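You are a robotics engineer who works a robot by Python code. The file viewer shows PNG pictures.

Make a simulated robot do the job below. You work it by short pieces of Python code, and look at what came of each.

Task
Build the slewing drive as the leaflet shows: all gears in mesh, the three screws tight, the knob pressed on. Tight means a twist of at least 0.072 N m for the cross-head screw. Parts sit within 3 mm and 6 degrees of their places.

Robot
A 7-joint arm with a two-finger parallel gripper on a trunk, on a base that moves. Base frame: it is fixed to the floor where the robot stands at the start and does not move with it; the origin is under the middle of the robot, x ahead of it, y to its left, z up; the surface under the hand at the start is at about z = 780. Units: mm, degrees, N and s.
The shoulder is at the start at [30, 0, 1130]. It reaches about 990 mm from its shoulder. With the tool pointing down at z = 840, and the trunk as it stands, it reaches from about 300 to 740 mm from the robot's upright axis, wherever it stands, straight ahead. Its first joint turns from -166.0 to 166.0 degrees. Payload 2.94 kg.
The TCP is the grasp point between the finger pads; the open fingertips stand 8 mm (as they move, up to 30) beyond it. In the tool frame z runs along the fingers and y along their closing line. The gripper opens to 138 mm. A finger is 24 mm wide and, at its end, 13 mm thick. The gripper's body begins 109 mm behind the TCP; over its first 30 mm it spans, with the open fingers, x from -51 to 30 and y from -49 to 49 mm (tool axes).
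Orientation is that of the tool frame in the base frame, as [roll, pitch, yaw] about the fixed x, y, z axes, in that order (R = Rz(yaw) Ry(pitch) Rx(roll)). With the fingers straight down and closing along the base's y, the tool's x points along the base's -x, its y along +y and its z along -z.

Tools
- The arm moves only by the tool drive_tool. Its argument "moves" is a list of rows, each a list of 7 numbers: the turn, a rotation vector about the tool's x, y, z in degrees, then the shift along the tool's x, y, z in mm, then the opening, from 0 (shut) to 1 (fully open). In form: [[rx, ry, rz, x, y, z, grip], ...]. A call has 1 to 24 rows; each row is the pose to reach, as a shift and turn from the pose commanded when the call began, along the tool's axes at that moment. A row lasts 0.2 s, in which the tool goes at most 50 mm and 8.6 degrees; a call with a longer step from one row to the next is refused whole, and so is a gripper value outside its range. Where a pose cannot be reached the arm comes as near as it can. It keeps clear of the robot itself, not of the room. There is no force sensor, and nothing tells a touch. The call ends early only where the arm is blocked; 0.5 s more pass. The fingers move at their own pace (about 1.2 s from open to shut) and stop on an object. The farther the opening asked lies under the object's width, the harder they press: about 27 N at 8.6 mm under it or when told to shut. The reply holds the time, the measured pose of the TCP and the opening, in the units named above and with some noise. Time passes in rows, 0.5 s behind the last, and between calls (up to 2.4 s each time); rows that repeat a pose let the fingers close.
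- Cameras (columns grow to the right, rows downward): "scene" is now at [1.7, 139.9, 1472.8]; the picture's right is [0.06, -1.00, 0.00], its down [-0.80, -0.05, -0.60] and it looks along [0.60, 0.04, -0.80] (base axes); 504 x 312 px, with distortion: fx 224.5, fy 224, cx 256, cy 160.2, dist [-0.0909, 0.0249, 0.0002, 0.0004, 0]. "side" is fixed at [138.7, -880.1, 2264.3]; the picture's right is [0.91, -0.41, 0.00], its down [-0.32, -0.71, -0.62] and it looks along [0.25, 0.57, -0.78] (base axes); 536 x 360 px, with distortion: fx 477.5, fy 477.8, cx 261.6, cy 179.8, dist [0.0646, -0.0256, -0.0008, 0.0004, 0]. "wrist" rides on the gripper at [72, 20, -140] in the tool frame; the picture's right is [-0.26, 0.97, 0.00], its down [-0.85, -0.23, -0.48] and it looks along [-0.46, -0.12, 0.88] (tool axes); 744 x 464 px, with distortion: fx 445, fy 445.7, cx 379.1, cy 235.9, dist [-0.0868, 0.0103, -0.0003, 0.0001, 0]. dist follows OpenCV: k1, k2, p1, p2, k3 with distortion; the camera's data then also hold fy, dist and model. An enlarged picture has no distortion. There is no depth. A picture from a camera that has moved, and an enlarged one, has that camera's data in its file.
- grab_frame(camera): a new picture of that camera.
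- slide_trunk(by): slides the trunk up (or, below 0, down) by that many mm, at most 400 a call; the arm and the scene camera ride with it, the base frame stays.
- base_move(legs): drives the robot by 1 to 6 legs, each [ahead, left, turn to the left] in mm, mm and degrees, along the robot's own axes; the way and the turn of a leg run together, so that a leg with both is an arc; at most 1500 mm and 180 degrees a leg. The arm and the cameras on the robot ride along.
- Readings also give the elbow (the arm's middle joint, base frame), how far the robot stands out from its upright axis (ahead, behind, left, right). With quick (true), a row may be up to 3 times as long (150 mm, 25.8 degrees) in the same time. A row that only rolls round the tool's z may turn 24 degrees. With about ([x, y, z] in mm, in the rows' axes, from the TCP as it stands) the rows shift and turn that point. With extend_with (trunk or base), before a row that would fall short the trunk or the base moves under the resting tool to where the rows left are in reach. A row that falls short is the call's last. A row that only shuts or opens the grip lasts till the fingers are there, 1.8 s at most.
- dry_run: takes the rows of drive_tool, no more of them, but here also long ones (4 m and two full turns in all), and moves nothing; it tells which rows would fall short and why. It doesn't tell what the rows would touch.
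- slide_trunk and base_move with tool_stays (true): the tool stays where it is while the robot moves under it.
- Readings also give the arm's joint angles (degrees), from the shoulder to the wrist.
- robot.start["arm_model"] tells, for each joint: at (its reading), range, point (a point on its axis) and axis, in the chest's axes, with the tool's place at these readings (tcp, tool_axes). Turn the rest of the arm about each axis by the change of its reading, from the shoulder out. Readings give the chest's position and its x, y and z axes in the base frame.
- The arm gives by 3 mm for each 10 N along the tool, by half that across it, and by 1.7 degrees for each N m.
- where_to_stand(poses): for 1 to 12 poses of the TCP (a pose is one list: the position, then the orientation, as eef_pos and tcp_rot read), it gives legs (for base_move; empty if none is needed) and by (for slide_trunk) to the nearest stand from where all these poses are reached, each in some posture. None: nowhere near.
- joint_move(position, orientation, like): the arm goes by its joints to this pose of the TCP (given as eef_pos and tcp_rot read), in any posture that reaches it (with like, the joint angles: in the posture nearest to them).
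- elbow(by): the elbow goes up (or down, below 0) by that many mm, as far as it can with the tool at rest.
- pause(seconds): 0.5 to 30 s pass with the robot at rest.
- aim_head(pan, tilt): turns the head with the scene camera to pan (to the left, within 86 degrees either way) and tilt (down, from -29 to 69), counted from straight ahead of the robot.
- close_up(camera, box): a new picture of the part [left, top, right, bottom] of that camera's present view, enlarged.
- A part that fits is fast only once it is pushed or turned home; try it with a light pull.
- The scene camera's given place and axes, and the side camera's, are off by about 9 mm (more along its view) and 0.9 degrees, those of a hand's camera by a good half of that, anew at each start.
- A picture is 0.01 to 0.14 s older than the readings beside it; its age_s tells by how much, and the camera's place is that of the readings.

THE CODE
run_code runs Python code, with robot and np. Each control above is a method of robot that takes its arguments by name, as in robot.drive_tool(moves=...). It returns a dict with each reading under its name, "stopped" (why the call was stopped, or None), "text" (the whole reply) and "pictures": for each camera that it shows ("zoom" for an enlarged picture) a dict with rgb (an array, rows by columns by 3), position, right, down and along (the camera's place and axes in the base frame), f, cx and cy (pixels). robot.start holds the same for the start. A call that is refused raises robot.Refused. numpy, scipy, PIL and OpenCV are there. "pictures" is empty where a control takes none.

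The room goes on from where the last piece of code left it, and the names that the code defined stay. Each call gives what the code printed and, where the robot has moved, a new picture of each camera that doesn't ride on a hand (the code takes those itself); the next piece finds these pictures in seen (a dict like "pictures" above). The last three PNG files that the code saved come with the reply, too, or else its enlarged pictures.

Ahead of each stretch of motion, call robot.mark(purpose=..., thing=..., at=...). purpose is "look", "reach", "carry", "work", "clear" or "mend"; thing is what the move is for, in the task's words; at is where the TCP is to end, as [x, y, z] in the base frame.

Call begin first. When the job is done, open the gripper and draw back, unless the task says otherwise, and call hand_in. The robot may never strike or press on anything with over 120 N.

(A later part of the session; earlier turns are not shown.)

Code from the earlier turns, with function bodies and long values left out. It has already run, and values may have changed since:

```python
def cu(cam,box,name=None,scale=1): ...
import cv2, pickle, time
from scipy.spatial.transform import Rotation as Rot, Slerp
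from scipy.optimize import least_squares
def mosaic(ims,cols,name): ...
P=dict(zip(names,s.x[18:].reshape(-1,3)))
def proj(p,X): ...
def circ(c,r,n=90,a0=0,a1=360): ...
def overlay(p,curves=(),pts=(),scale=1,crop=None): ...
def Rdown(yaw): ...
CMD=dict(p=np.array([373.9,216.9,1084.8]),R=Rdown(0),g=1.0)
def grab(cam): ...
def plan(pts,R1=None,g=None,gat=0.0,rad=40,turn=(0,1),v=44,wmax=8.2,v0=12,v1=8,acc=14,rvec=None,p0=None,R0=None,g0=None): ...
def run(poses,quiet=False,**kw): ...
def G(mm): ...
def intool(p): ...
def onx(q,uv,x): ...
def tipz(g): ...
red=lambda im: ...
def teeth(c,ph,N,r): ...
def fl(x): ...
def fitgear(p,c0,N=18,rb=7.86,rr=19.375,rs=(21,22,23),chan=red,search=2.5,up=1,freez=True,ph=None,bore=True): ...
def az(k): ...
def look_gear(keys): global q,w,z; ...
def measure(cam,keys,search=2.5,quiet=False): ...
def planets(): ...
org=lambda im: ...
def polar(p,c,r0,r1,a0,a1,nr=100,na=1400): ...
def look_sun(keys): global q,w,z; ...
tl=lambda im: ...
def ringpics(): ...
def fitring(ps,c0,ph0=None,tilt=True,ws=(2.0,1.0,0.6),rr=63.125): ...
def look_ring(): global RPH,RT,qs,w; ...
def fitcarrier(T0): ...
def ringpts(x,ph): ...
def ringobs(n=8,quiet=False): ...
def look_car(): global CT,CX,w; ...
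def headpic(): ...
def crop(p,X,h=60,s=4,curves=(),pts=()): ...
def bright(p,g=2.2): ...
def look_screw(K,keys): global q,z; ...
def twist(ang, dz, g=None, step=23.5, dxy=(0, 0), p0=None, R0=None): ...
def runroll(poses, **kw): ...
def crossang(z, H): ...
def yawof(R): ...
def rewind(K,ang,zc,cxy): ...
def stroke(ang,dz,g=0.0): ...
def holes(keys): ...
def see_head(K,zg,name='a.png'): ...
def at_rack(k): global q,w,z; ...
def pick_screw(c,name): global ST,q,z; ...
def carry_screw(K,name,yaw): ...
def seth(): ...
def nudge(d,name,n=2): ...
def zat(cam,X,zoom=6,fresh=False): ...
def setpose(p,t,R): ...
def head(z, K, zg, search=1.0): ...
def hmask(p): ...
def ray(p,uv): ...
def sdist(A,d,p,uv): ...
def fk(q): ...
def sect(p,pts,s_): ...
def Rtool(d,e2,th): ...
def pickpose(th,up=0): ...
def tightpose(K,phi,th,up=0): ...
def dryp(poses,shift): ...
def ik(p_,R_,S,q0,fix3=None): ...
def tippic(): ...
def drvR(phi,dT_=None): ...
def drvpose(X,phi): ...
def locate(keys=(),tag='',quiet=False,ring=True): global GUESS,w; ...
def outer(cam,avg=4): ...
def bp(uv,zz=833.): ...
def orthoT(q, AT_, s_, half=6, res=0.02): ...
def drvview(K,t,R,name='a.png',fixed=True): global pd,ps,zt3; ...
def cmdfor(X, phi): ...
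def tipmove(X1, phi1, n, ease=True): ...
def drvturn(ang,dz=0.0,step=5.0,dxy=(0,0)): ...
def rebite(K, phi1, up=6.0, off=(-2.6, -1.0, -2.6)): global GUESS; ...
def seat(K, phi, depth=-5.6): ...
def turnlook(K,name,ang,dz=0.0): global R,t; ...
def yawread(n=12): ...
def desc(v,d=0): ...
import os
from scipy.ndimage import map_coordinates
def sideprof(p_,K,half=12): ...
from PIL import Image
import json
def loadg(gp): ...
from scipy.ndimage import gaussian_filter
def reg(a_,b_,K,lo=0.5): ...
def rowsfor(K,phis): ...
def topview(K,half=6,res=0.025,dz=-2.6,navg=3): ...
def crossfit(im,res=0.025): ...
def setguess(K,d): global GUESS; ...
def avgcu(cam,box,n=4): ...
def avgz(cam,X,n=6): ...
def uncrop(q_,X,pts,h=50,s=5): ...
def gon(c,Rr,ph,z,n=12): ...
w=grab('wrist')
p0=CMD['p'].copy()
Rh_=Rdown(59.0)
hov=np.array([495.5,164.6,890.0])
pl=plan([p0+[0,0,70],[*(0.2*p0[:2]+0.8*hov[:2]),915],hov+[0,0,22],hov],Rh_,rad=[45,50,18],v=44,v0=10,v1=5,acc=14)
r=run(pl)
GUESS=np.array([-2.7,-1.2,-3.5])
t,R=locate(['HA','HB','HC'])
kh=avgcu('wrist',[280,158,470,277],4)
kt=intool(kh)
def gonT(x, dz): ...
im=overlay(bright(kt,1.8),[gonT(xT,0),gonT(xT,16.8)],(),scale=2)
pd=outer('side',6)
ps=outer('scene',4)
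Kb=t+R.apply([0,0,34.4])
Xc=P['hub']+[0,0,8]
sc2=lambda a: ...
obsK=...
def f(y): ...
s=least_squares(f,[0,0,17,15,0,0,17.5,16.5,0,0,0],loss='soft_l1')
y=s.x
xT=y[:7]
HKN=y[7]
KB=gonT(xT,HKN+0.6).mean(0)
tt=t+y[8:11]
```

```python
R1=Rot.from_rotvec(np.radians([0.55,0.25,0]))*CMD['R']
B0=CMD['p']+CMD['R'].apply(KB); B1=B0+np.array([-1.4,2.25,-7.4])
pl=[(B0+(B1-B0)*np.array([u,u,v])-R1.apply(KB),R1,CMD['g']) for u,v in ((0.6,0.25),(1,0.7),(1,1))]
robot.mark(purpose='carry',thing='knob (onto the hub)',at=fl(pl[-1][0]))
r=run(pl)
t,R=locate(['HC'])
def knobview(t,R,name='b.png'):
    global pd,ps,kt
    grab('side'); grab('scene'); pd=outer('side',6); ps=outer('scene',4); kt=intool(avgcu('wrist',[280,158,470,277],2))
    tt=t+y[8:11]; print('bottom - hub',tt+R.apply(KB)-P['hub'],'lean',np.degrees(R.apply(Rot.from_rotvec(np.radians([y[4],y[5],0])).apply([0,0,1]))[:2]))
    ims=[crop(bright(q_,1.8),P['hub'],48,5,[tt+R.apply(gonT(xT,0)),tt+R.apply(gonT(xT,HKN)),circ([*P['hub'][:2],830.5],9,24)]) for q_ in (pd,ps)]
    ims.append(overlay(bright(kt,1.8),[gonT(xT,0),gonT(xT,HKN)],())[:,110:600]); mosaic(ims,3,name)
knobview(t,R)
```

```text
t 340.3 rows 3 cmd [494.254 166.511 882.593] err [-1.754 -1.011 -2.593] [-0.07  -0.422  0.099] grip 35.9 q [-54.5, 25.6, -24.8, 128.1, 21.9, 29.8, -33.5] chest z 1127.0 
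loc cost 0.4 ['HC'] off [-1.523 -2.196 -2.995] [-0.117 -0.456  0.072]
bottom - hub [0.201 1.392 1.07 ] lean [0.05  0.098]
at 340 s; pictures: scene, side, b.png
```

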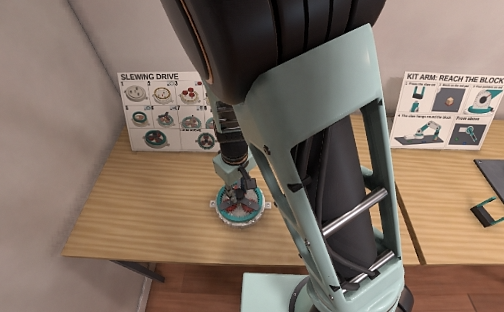

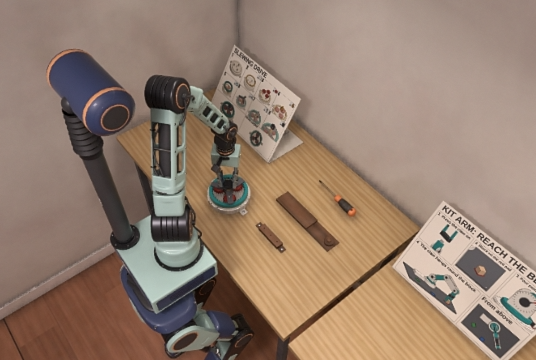

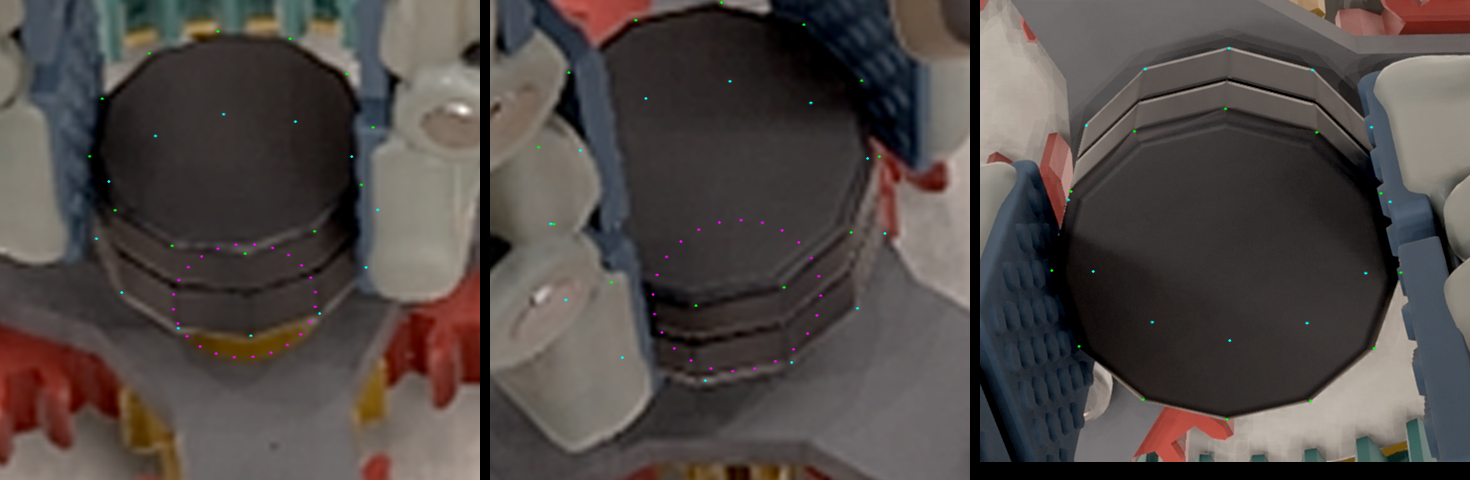

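```python
p0=CMD['p'].copy(); d=np.array([-0.15,-1.1,0])
pl=[(p0+d-[0,0,z_],CMD['R'],CMD['g']) for z_ in (0.3,1.2,2.6,4.2,5.8,7.0)]
robot.mark(purpose='work',thing='knob (press on)',at=fl(pl[-1][0]))
r=run(pl)
t,R=locate(['HC']); knobview(t,R)
```

```text
t 342.0 rows 6 cmd [494.104 165.411 875.593] err [-0.804 -1.211 -3.793] [ 0.016 -0.473  0.098] grip 35.9 q [-53.5, 26.5, -23.8, 128.5, 22.8, 28.4, -34.5] chest z 1126.9 
loc cost 1.8 ['HC'] off [-1.69  -2.396 -3.952] [-0.075 -0.472  0.109]
bottom - hub [-0.107  0.117 -6.886] lean [0.066 0.14 ]
at 342 s; pictures: scene, side, b.png
```

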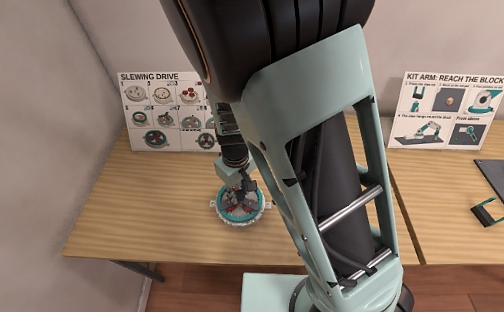

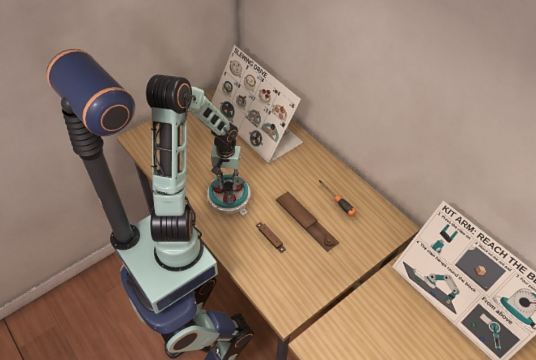

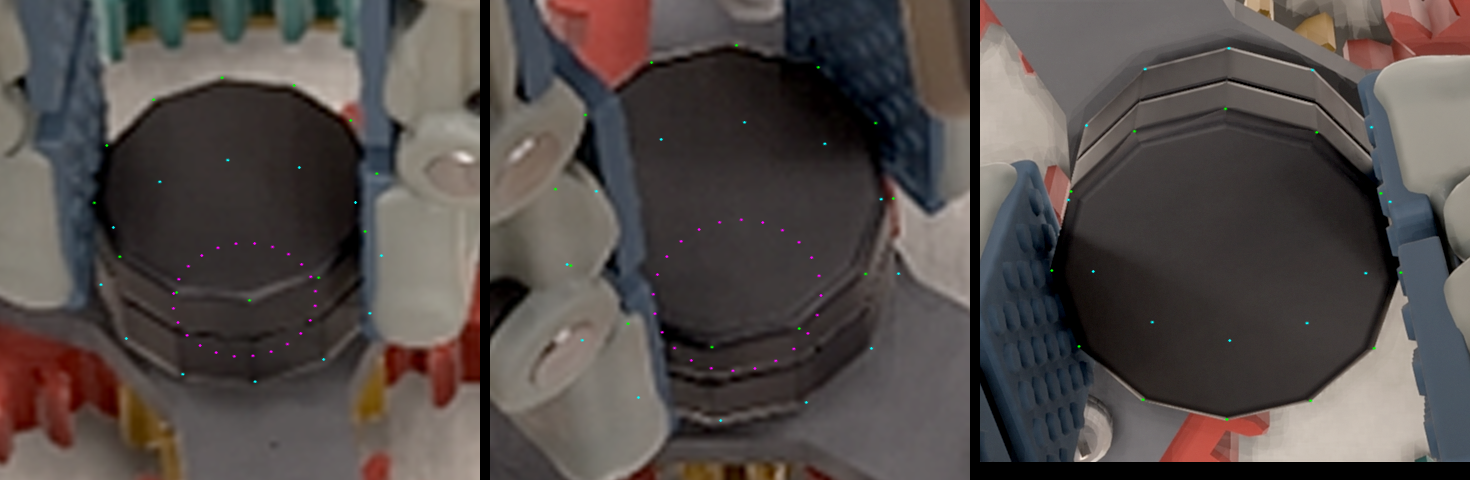

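```python
p0=CMD['p'].copy()
pl=[(p0-[0,0,z_],CMD['R'],CMD['g']) for z_ in (1.5,3.5,5.5,7.5,9.5,11,12)]
robot.mark(purpose='work',thing='knob (press on)',at=fl(p0-[0,0,3]))
r=run(pl); GUESS=GUESS+[0,0,8]
t,R=locate(['HC']); knobview(t,R)
```

```text
t 343.4 rows 7 cmd [494.104 165.411 863.593] err [-1.704 -2.011  7.707] [ 0.101 -0.525 -0.102] grip 35.9 q [-53.1, 26.9, -23.4, 128.3, 23.0, 28.2, -34.7] chest z 1128.1 
loc cost 2.9 ['HC'] off [-1.517 -2.476  7.469] [ 0.037 -0.544  0.087]
bottom - hub [ 0.111  0.106 -7.464] lean [0.138 0.252]
at 343 s; pictures: scene, side, b.png
```

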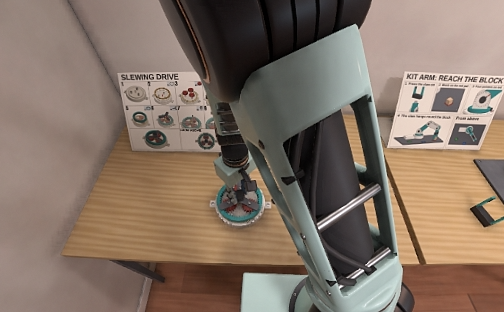

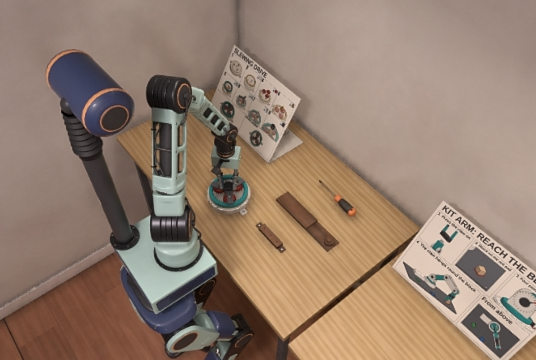

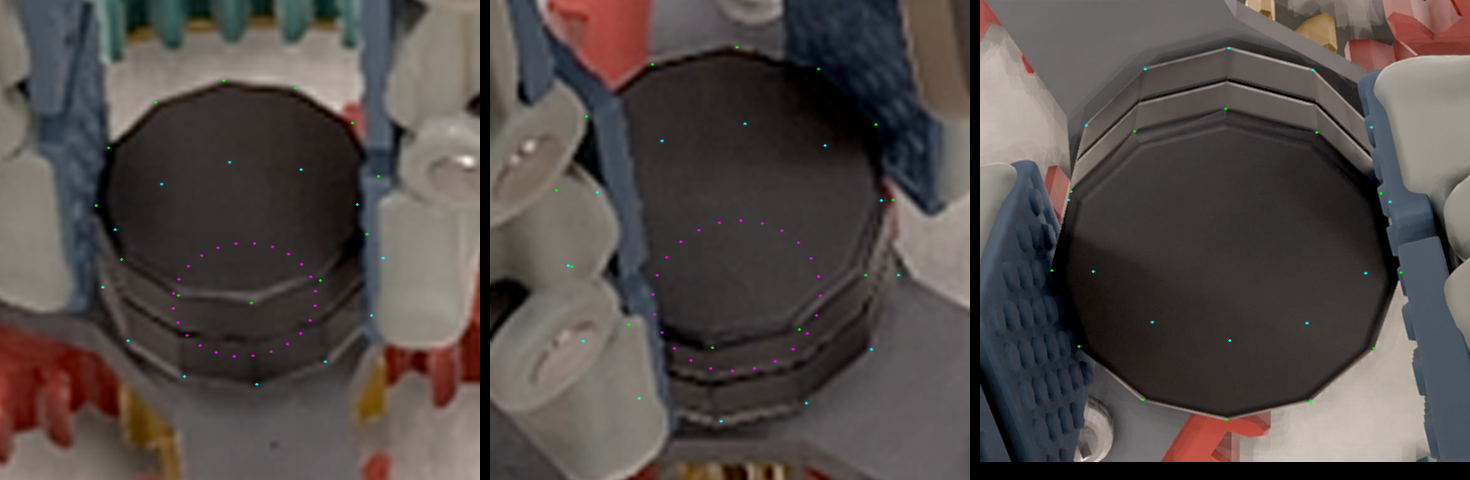

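```python
lf=avgcu('scene',[115,112,199,164],24)
Image.fromarray(cv2.resize(bright(lf,1.7)['rgb'][80:240,150:350],None,fx=6,fy=6,interpolation=cv2.INTER_CUBIC)).save('a.png')
lg=avgcu('side',[205,85,295,145],24)
Image.fromarray(cv2.resize(bright(lg,1.4)['rgb'],None,fx=2.6,fy=2.6,interpolation=cv2.INTER_CUBIC)).save('b.png')
```

```text
at 343 s; pictures: a.png, b.png
```

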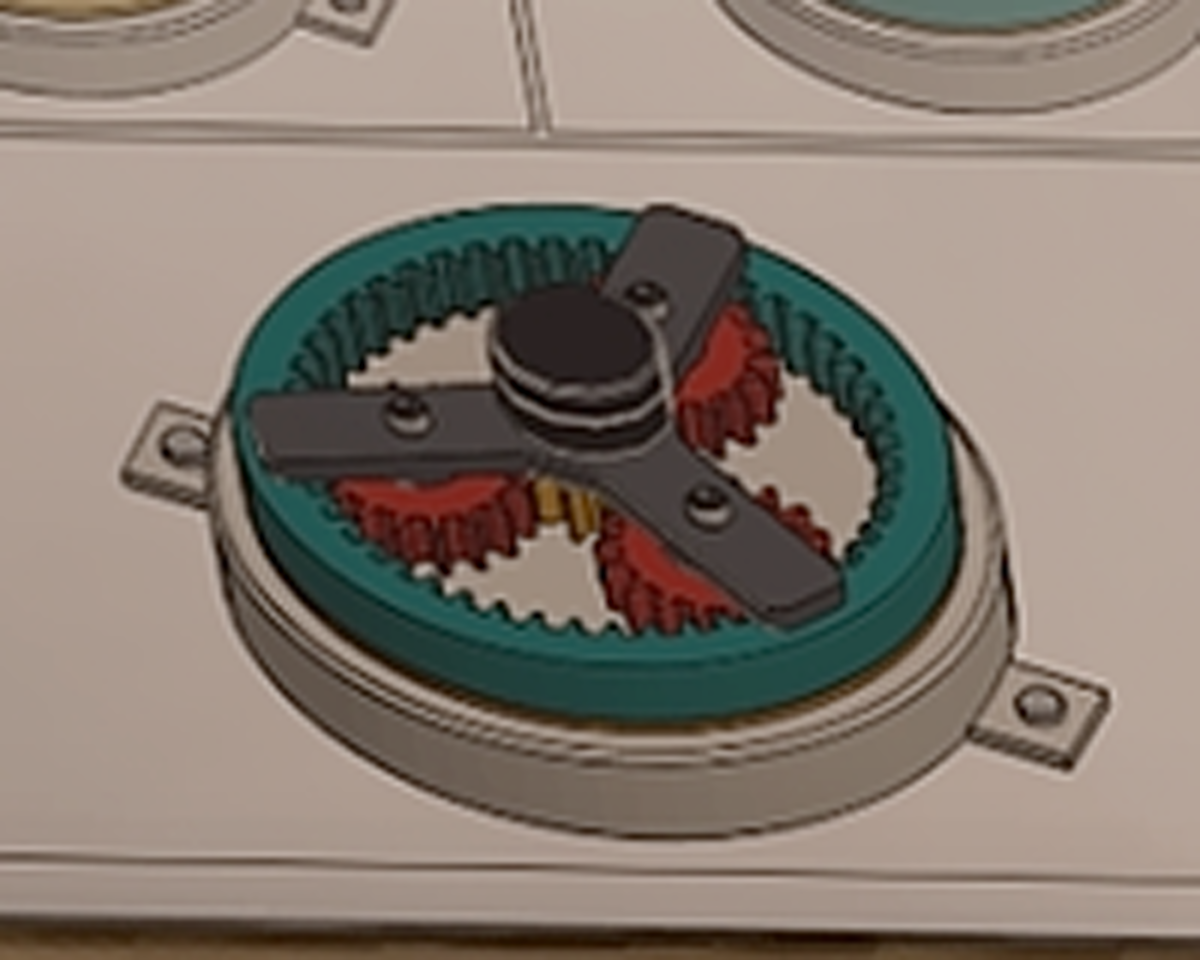

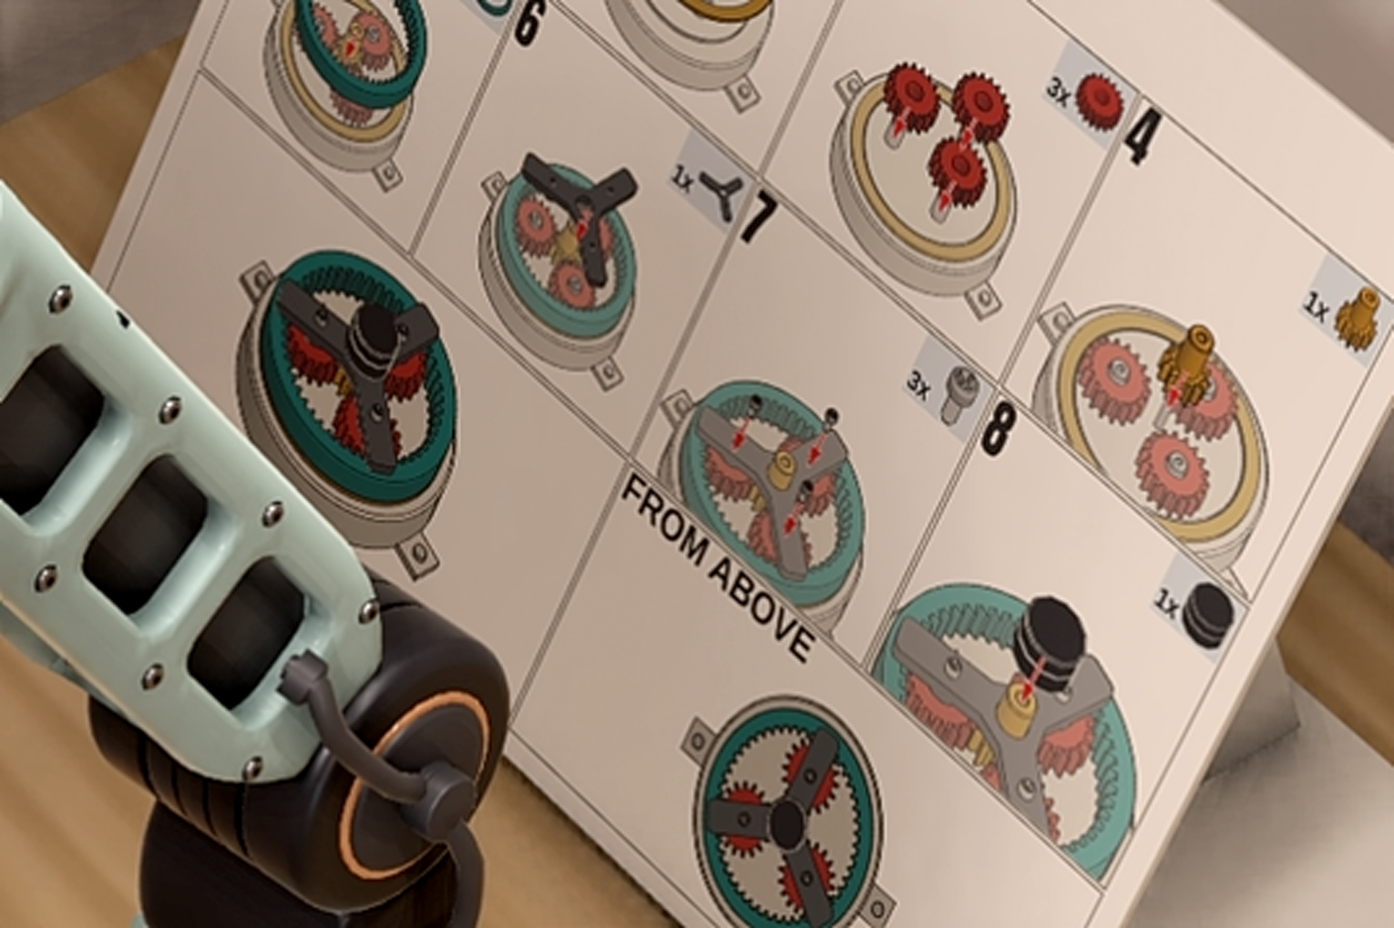

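```python
def knobz(q_,z0):
    # height of the knob by its outline in the side picture (centred on the hub)
    g=gaussian_filter(q_['rgb'].astype(float).mean(2),0.5); c=P['hub'][:2]; out=[]
    for dz,angs,sgn in ((HKN,np.arange(30,101,3.0),1),):
        best=[]
        for z_ in z0+np.arange(-4,4,0.05):
            a=np.radians(angs); ph=np.radians(PHK); rr=17.6*np.cos(np.pi/12)/np.cos((a-ph)%(np.pi/6)-np.pi/12)
            F=lambda e: map_coordinates(g,proj(q_,np.c_[c[0]+(rr+e)*np.cos(a),c[1]+(rr+e)*np.sin(a),np.full(len(a),z_+dz)])[:,::-1].T,order=3).mean()
            best.append((F(0.5)-F(-0.5),z_))
        out.append(max(best)[1]-0.6)
    return out[0]
V=R.apply(gonT(xT,0)-xT[:3]); PHK=np.degrees(np.arctan2(V[0,1],V[0,0]))%30; print(PHK)
print('bottom z before',knobz(pd,835.5)); pd_a=pd
p0=CMD['p'].copy()
pl=[(p0-[0,0,z_],CMD['R'],CMD['g']) for z_ in (1.5,3.2,4.8,6)]
robot.mark(purpose='work',thing='knob (press on)',at=fl(t-[0,0,2]))
r=run(pl); GUESS=GUESS+[0,0,5]
t,R=locate(['HC']); knobview(t,R); print('bottom z after',knobz(pd,835.0))
```

```text
13.743835996182156
bottom z before 835.55
t 344.4 rows 4 cmd [494.104 165.411 857.593] err [-1.104 -1.311  8.307] [ 0.084 -0.748 -0.104] grip 35.5 q [-53.9, 28.0, -24.1, 128.4, 25.1, 27.4, -36.4] chest z 1128.6 
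loc cost 2.1 ['HC'] off [-1.299 -1.851  7.808] [ 0.12  -0.759 -0.035]
bottom - hub [  0.463   0.783 -13.123] lean [0.353 0.335]
bottom z after 835.5999999999999
at 344 s; pictures: scene, side, b.png
```

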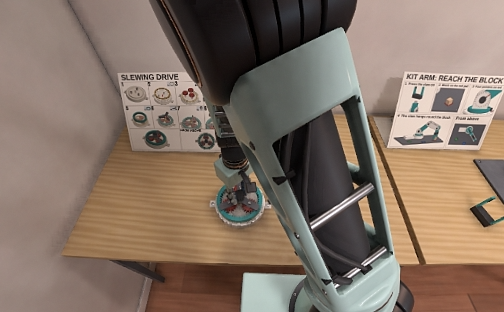

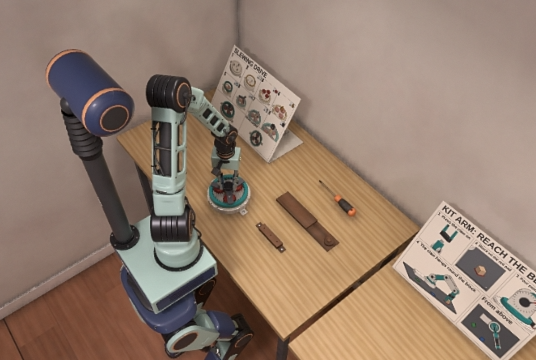

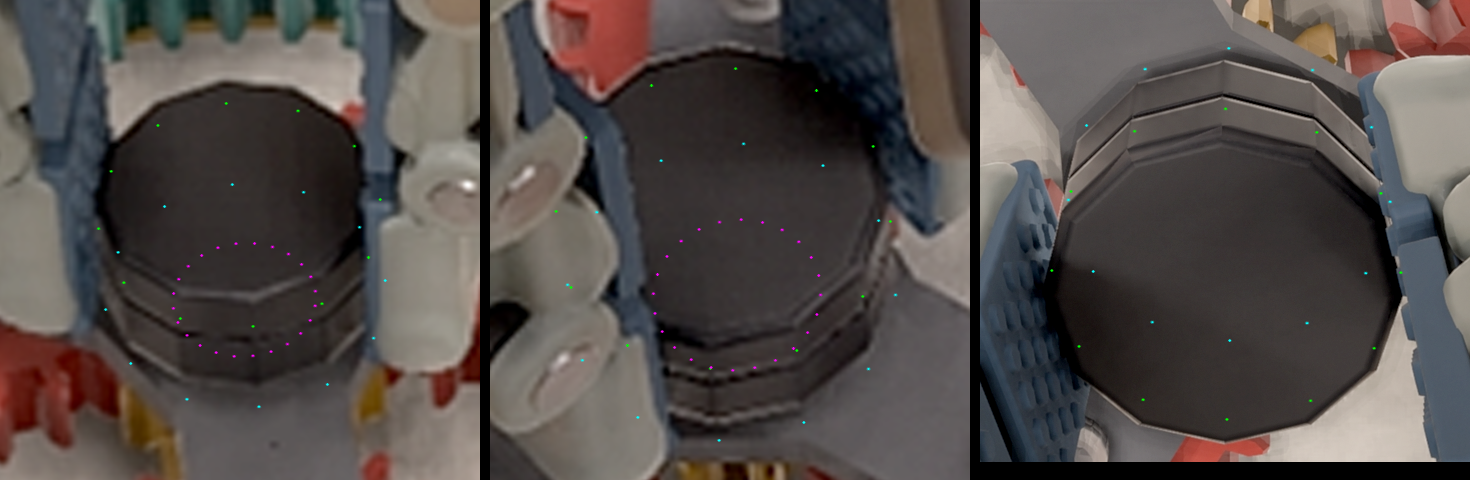

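```python
p0=CMD['p'].copy()
pl=[(p0+[0,0,z_],CMD['R'],CMD['g']) for z_ in (4,8.5,12,14,15.5)]
robot.mark(purpose='work',thing='knob (light pull to try it)',at=fl(t+[0,0,1]))
r=run(pl); GUESS=GUESS-[0,0,13]
t,R=locate(['HC']); knobview(t,R); print('bottom z',knobz(pd,837.0))
```

```text
t 345.7 rows 5 cmd [494.104 165.411 873.093] err [-2.004 -1.211 -3.293] [ 0.067 -0.388 -0.001] grip 35.5 q [-54.3, 27.2, -24.6, 128.5, 24.2, 28.2, -35.7] chest z 1128.3 
loc cost 2.7 ['HC'] off [-1.5   -1.91  -3.816] [-0.059 -0.464  0.118]
bottom - hub [ 0.078  0.613 -9.25 ] lean [0.058 0.155]
bottom z 839.15
at 346 s; pictures: scene, side, b.png
```

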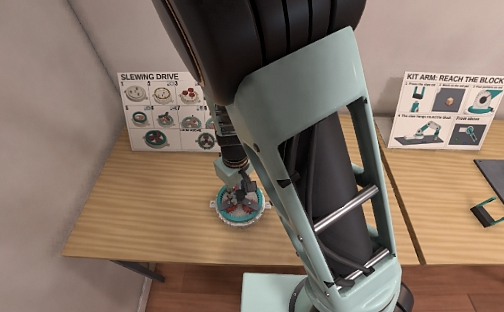

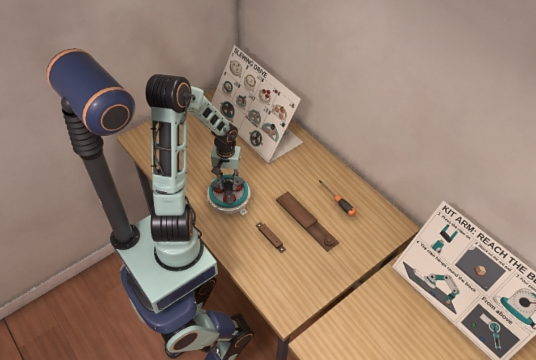

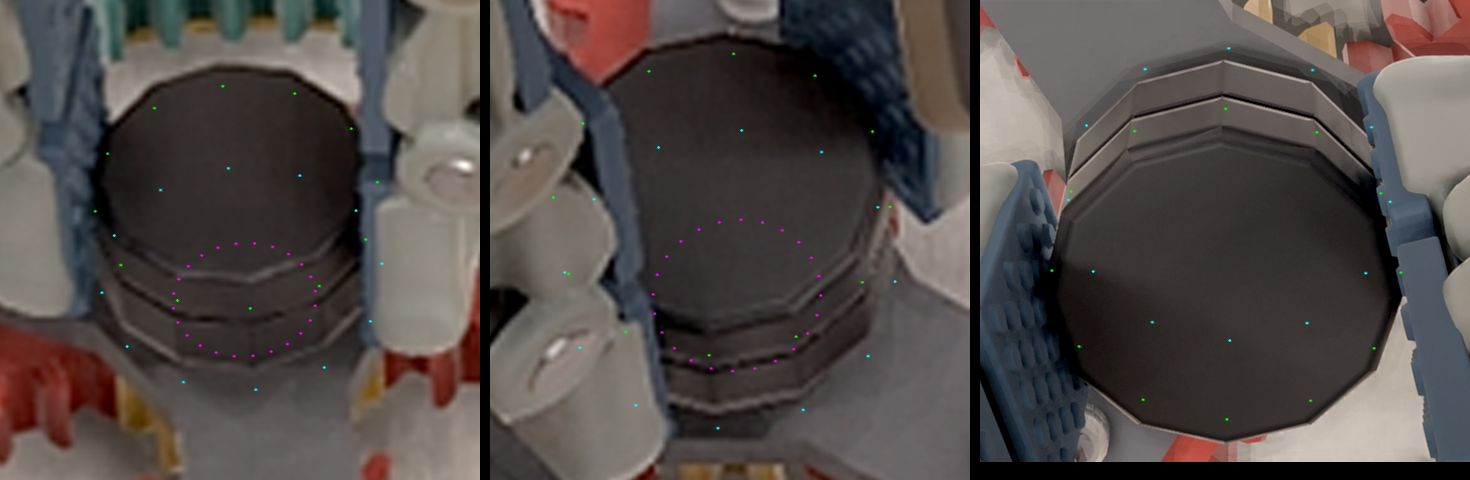

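```python
p0=CMD['p'].copy(); Rr=CMD['R']; at=lambda z_,g_:(np.array([p0[0]+0.1,p0[1]-0.1,z_]),Rr,g_)
gk_=CMD['g']
robot.mark(purpose='clear',thing='knob (set down, let go to press on its top)',at=fl(at(891,0)[0]))
r=run([at(871,gk_),at(869.8,gk_),at(869.8,gk_),at(869.8,G(43)),at(876,G(43)),at(886,G(43)),at(891.5,G(43)),at(891.5,G(43)),at(891.5,0.0)])
GUESS=np.array([-1.5,-2,-3.5]); t,R=locate(['HC'])
grab('side'); grab('scene'); pd=outer('side',6); ps=outer('scene',4); print('bottom z',knobz(pd,835.5),'tips',t+R.apply([0,0,tipz(0)]))
mosaic([crop(bright(q_,1.8),P['hub']+[0,0,8],48,5) for q_ in (pd,ps)]+[bright(zat('wrist',P['hub']+[0,0,10],3),1.6)['rgb'][:,110:600]],3,'b.png')
```

```text
t 348.4 rows 9 cmd [494.204 165.311 891.5  ] err [-1.504 -0.811 -1.4  ] [ 0.067 -0.388 -0.001] grip 0.0 q [-56.1, 24.5, -26.5, 128.1, 21.5, 31.1, -33.2] chest z 1128.4 
loc cost 1.1 ['HC'] off [-1.627 -1.154 -2.729] [-0.022 -0.393  0.116]
bottom z 835.75 tips [492.643 164.401 862.276]
at 348 s; pictures: scene, side, b.png
```

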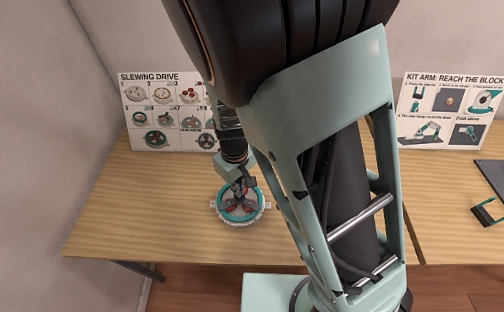

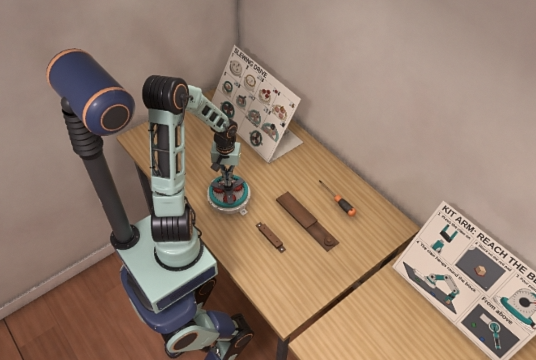

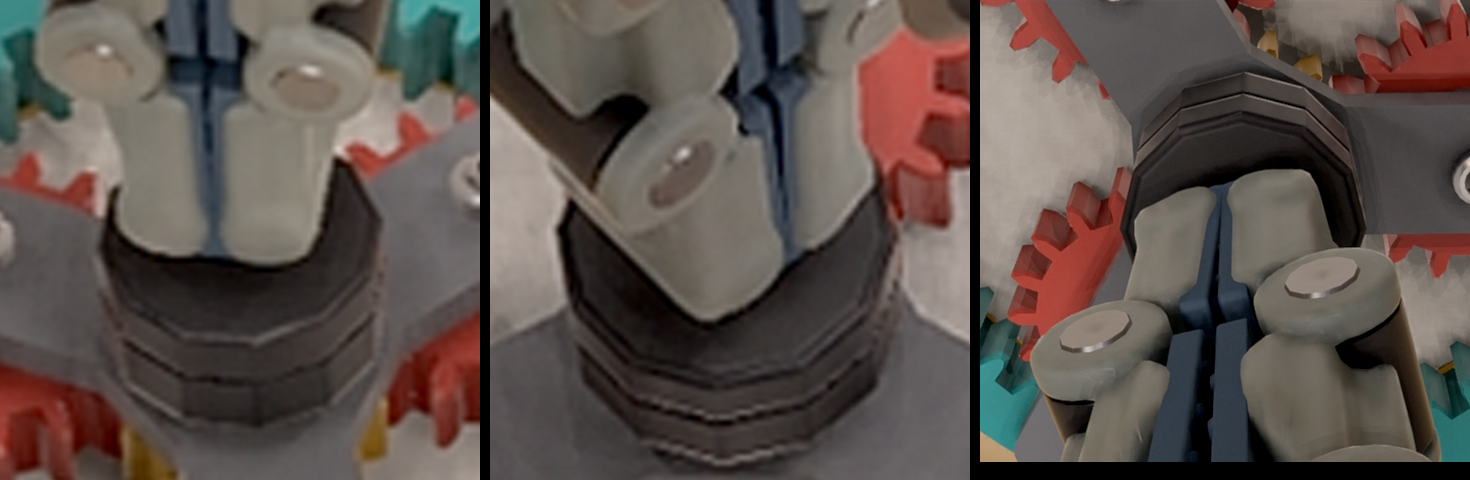

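```python
p0=CMD['p'].copy()+[0.1,-0.4,0]
pl=[(p0-[0,0,z_],CMD['R'],0.0) for z_ in (3,6,8.5,11.5,15,18,20,21.5,23,24.5,26)]
robot.mark(purpose='work',thing='knob (press home)',at=fl([492.85,163.4,877.7]))
r=run(pl); GUESS=np.array(r['eef_pos'])-CMD['p']-[0,0.6,0.3]
def pressview():
    global t,R,pd,ps
    t,R=locate(['HC']); grab('side'); grab('scene'); pd=outer('side',6); ps=outer('scene',4); print('bottom z',knobz(pd,834.5),'tips',t+R.apply([0,0,tipz(0)]))
    mosaic([crop(bright(q_,1.8),P['hub']+[0,0,8],48,5) for q_ in (pd,ps)]+[bright(zat('wrist',P['hub']+[0,0,10],3),1.6)['rgb'][:,110:600]],3,'b.png')
pressview()
```

```text
t 350.8 rows 11 cmd [494.304 164.911 865.5  ] err [-1.004 -0.311 15.2  ] [ 0.119 -0.302 -0.   ] grip 0.0 q [-54.5, 26.2, -25.1, 127.7, 22.7, 30.0, -34.5] chest z 1129.0 
loc cost 2.0 ['HC'] off [-1.473 -1.359 14.598] [ 0.027 -0.366  0.103]
bottom z 837.8499999999999 tips [492.884 163.818 853.602]
at 351 s; pictures: scene, side, b.png
```

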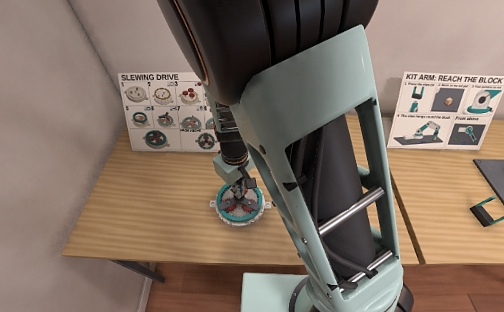

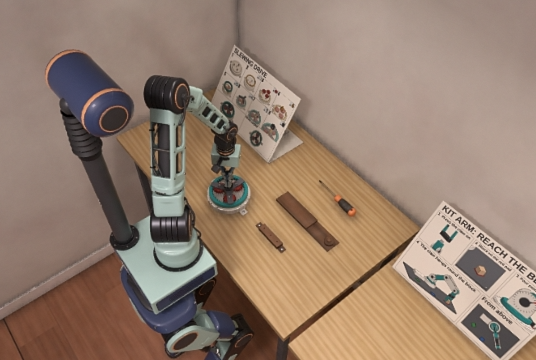

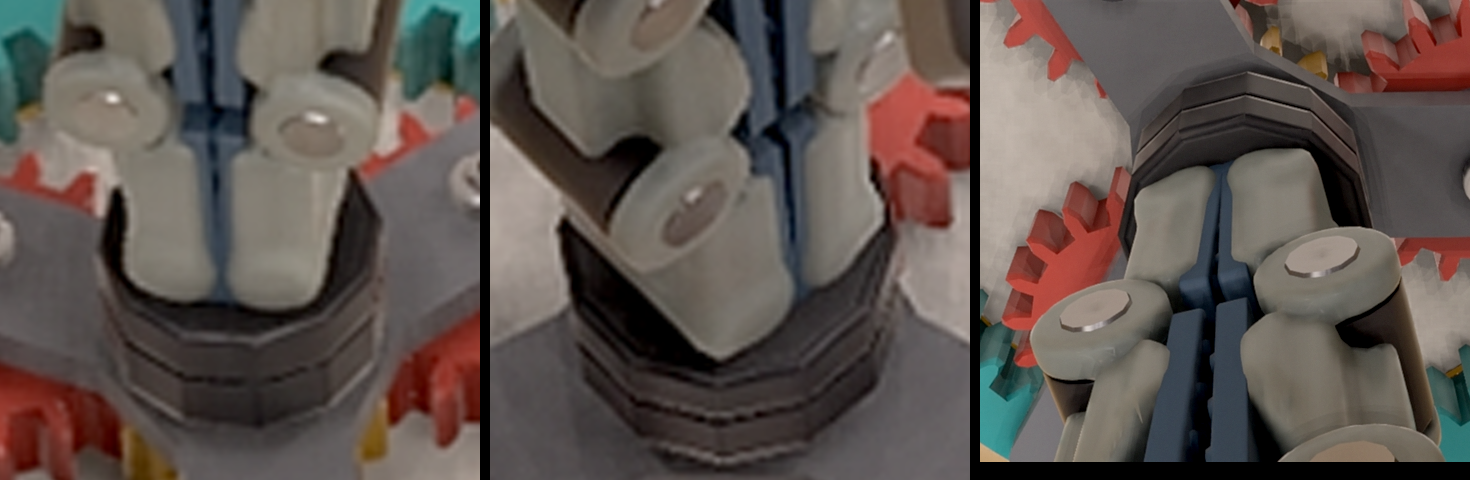

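```python
fs=os.listdir('pics'); zs_=sorted([int(f.split('_')[0]) for f in fs if f.endswith('_zoom.json')])
recs=[]
for n in zs_[-420:]:
    try: j=json.load(open(f'pics/{n}_zoom.json'))
    except Exception as e: continue
    recs.append((n,j))
def series(test):
    gs=[]
    for n,j in recs:
        if test(j):
            if gs and n-gs[-1][-1]<=1: gs[-1].append(n)
            else: gs.append([n])
    return gs
gs=series(lambda j:abs(j['f']-2846)<5 and abs(j['cx']-461.7)<1); print([(g_[0],len(g_)) for g_ in gs])
gsc=series(lambda j:abs(j['f']-ps['f'])<5 and j['position'][2]>1400 and j['position'][2]<1600); print([(g_[0],len(g_)) for g_ in gsc])
ims=[]
for g_ in gs[-5:-1]:
    q_=loadg(g_); q_['rgb']=q_['rgb'].astype(np.uint8); ims.append(crop(bright(q_,2.2),[492.85,163.4,818],32,7.5 if False else 7))
for g_ in gsc[-5:-1]:
    q_=dict(ps); q_['rgb']=np.mean([np.array(Image.open(f'pics/{n}_zoom.png').convert('RGB')).astype(np.float32) for n in g_],0).astype(np.uint8); ims.append(crop(bright(q_,2.2),[482,158,818],32,7))
mosaic(ims,4,'a.png')
```

```text
[(2018, 10), (2070, 2), (2113, 10), (2153, 10), (2183, 2), (2204, 10), (2284, 6), (2308, 6), (2334, 6), (2360, 6), (2434, 6), (2460, 6), (2486, 6), (2511, 6)]
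[(2016, 2), (2068, 2), (2111, 2), (2151, 2), (2181, 2), (2202, 2), (2290, 4), (2314, 4), (2340, 4), (2366, 4), (2440, 4), (2466, 4), (2492, 4), (2517, 4)]
at 351 s; pictures: a.png
```

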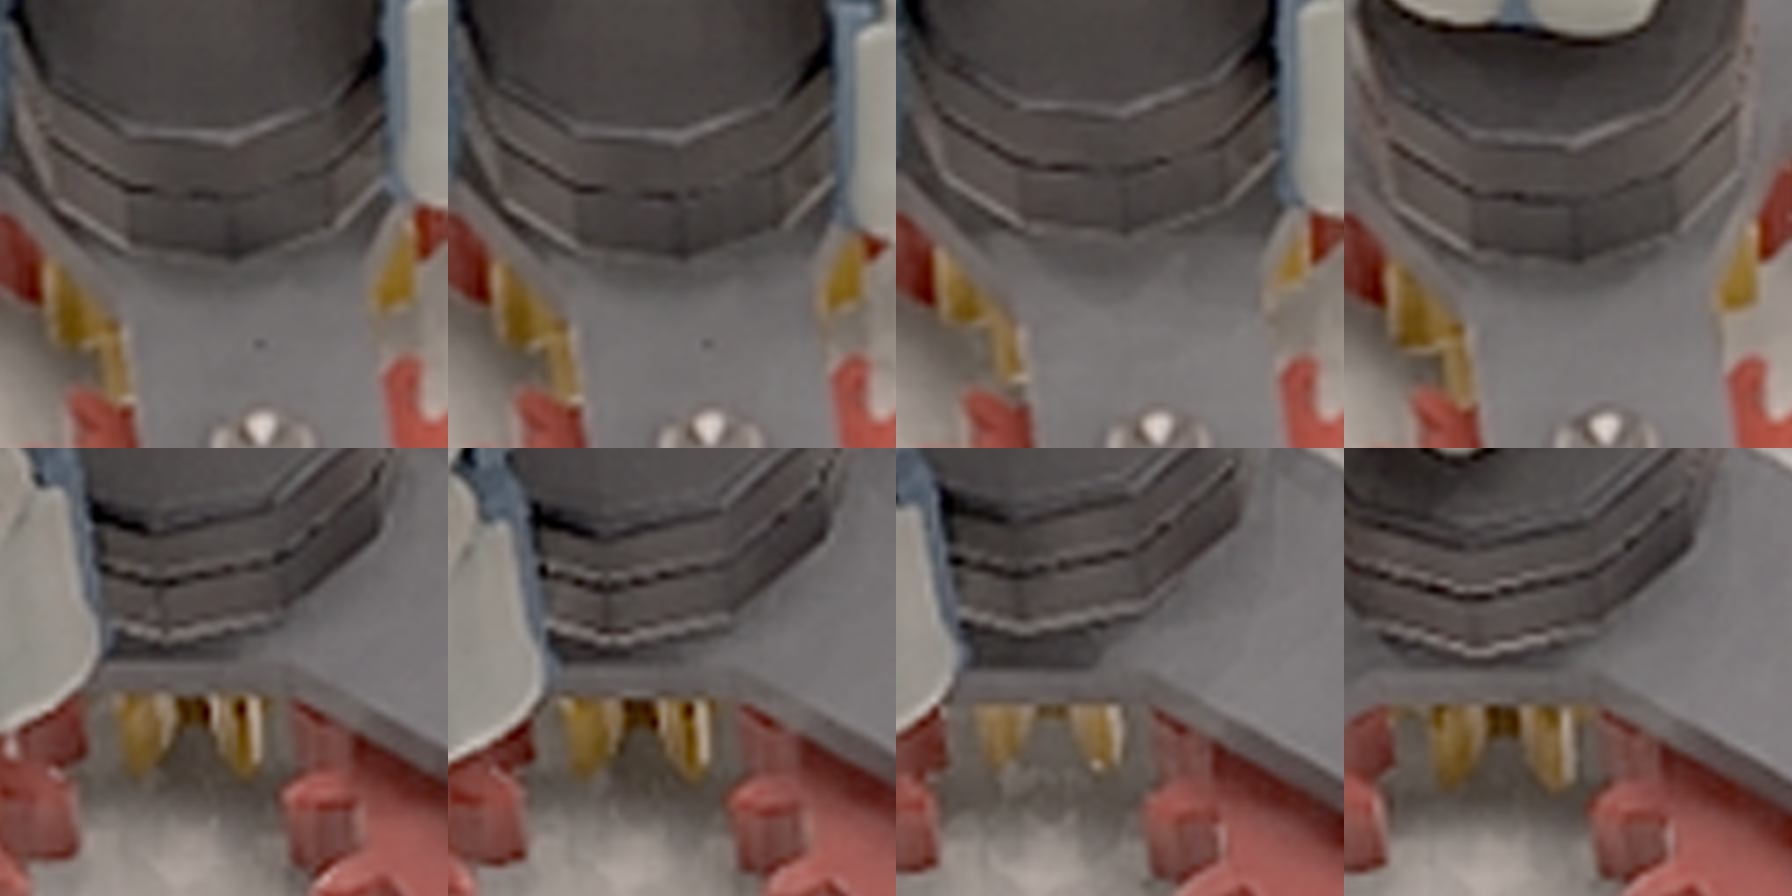

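```python
Qs=[loadg(g_) for g_ in gs[-5:]]
def yel(a): return (a[...,0]+a[...,1])/2-a[...,2]-1.0*np.abs(a[...,0]-1.3*a[...,1])
u0,v0=((proj(Qs[0],np.array([492.85,163.4,818]))+.5)*7).astype(int)
def px(x,y_): return (x+u0-224+.5)/7-.5,(y_+v0-224+.5)/7-.5
for name,(x,ya,yb),ch in [('sun tooth L',(68,300,365),yel),('sun tooth R',(393,265,335),yel),('knob rim',(185,85,160),lambda a:a.mean(2)),('knob rim2',(280,80,150),lambda a:a.mean(2))]:
    out=[]
    for q_ in Qs:
        yy=np.arange(ya,yb,0.25); U,V=px(np.full_like(yy,x)+0.06*(yy-yy.mean()),yy); c_=gaussian_filter(ch(q_['rgb']),0.5); pr=np.mean([map_coordinates(c_,[V,U+du],order=3) for du in (-0.7,0,0.7)],0)
        out.append(yy[np.argmin(np.gradient(pr))] if 'sun' in name else yy[np.argmax(pr)])
    print(name,np.round((out[0]-np.array(out))/7/0.96,2))
# leaflet: camera fit to the finished drawing
Lp=lambda a:(np.array(a,float)+.5)/6-.5+[150,80]
c0=np.array([493.1,163.6]); 
X3=np.array([P['HB'],P['HA'],P['HC'],P['bL'],P['bR']]); U3=Lp([(405,407),(647,294),(707,499),(183,443),(1040,705)])
ringpts=Lp([(540,203),(400,226),(300,283),(240,360),(235,420),(300,540),(420,620),(640,662),(800,634),(900,575),(952,480),(930,395),(850,305),(780,258)])
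basepts=Lp([(240,640),(330,740),(480,810),(680,838),(830,815),(940,760)])
kn_top=Lp([(490,340),(505,372),(545,391),(590,394),(632,381),(657,352),(645,310),(510,302),(560,283)])
kn_bot=Lp([(520,432),(560,451),(600,454),(640,443)])
def cam_(x,X):
    Xn=(X-[*c0,820])/100; return (Xn@x[:6].reshape(2,3).T)/(1+Xn@x[8:11])[:,None]+x[6:8]
def dist(x,U,r_,z_):
    C_=cam_(x,np.array(circ([*c0,z_],r_,720))); d=np.linalg.norm(U[:,None]-C_[None],axis=2); k=d.argmin(1); nn=np.roll(C_,1,0)-np.roll(C_,-1,0); nn=np.c_[nn[:,1],-nn[:,0]]/(np.linalg.norm(nn,axis=1)[:,None]+1e-9); return ((U-C_[k])*nn[k]).sum(1)
def f(x): return np.r_[(cam_(x,X3)-U3).ravel(),dist(x,ringpts,73.6+x[15],823.3),dist(x,basepts,x[11],780.3),dist(x,kn_top,x[14],x[12]),dist(x,kn_bot,x[14],x[13]),x[8:11]/0.3,x[15]/2]
A0=np.linalg.lstsq(np.c_[(X3-[*c0,820])/100,np.ones(5)],U3,rcond=None)[0]
s=least_squares(f,np.r_[A0[:3].T.ravel(),A0[3],0,0,0,80,852,835.5,17.5,0],loss='soft_l1',f_scale=0.5); cov=np.linalg.inv(s.jac.T@s.jac)*np.mean(s.fun**2)
print('base r, upper rim z, lower rim z, r',s.x[11:],np.sqrt(np.diag(cov))[11:],np.sqrt(np.mean(s.fun**2)),s.x[8:11]); print('ours: upper rim',835.55+0.6+HKN,'lower rim',835.55+0.6)
Image.fromarray(np.zeros((8,8,3),np.uint8)).save('a.png')
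```

```text
sun tooth L [ 0.   -0.11  3.79 -0.33 -0.45]
sun tooth R [ 0.    0.07  3.79 -0.15 -0.19]
knob rim [ 0.    0.    4.09 -0.71 -0.86]
knob rim2 [ 0.    0.04  4.09 -0.67  5.8 ]
base r, upper rim z, lower rim z, r [ 81.71  851.528 834.499  17.491  -0.567] [0.674 0.602 0.559 0.305 0.46 ] 0.3427450275686583 [-0.024 -0.016  0.006]
ours: upper rim 852.9873323058231 lower rim 836.15
at 351 s; pictures: a.png
```

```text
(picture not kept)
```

```python
xl=s.x.copy()
# several close-ups with different boxes, merged on a finer grid
S6=8; gx,gy=np.meshgrid(160+np.arange(0,180*S6)/S6,105+np.arange(0,120*S6)/S6); acc=0; nn_=0
for bx in ([115,112,199,164],[114,111,198,163],[117,113,201,165],[120,110,204,162],[111,114,195,166],[118,108,202,160]):
    q_=avgcu('scene',bx,4)
    Dd=(gx-lf['cx'])[...,None]/lf['f']*np.array(lf['right'])+(gy-lf['cy'])[...,None]/lf['f']*np.array(lf['down'])+np.array(lf['along'])
    zz_=Dd@np.array(q_['along']); U=Dd@np.array(q_['right'])/zz_*q_['f']+q_['cx']; V=Dd@np.array(q_['down'])/zz_*q_['f']+q_['cy']
    acc=acc+cv2.remap(q_['rgb'].astype(np.float32),U.astype(np.float32),V.astype(np.float32),cv2.INTER_LANCZOS4); nn_+=1
SR=acc/nn_; tos=lambda U:(U-[160,105])*S6
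def showSR(x,extra=(),name='a.png',box=None,k=1):
    im=(255*(np.clip(SR,0,255)/255)**0.55).astype(np.uint8).copy()
    if k!=1: im=cv2.resize(im,None,fx=k,fy=k,interpolation=cv2.INTER_CUBIC)
    for C_,col in extra:
        for u,v in tos(cam_(x,np.array(C_)))*k: cv2.circle(im,(int(round(u)),int(round(v))),2,col,-1)
    if box: im=im[box[1]*k:box[3]*k,box[0]*k:box[2]*k]
    Image.fromarray(im).save(name)
showSR(xl,[(circ([*c0,823.3],73.0,60),(255,255,0)),(circ([*c0,780.3],81.7,60),(255,255,0)),([P['HA'],P['HB'],P['HC'],P['bL'],P['bR']],(0,255,0))])
showSR(xl,[(circ([*c0,853.0],17.5,24),(0,255,0)),(circ([*c0,836.15],17.5,24),(0,255,0)),(circ([*c0,850.3],17.5,24),(255,0,0)),(circ([*c0,833.4],17.5,24),(255,0,0))],'b.png',box=(400,120,1000,560),k=2)
```

```text
at 351 s; pictures: a.png, b.png
```

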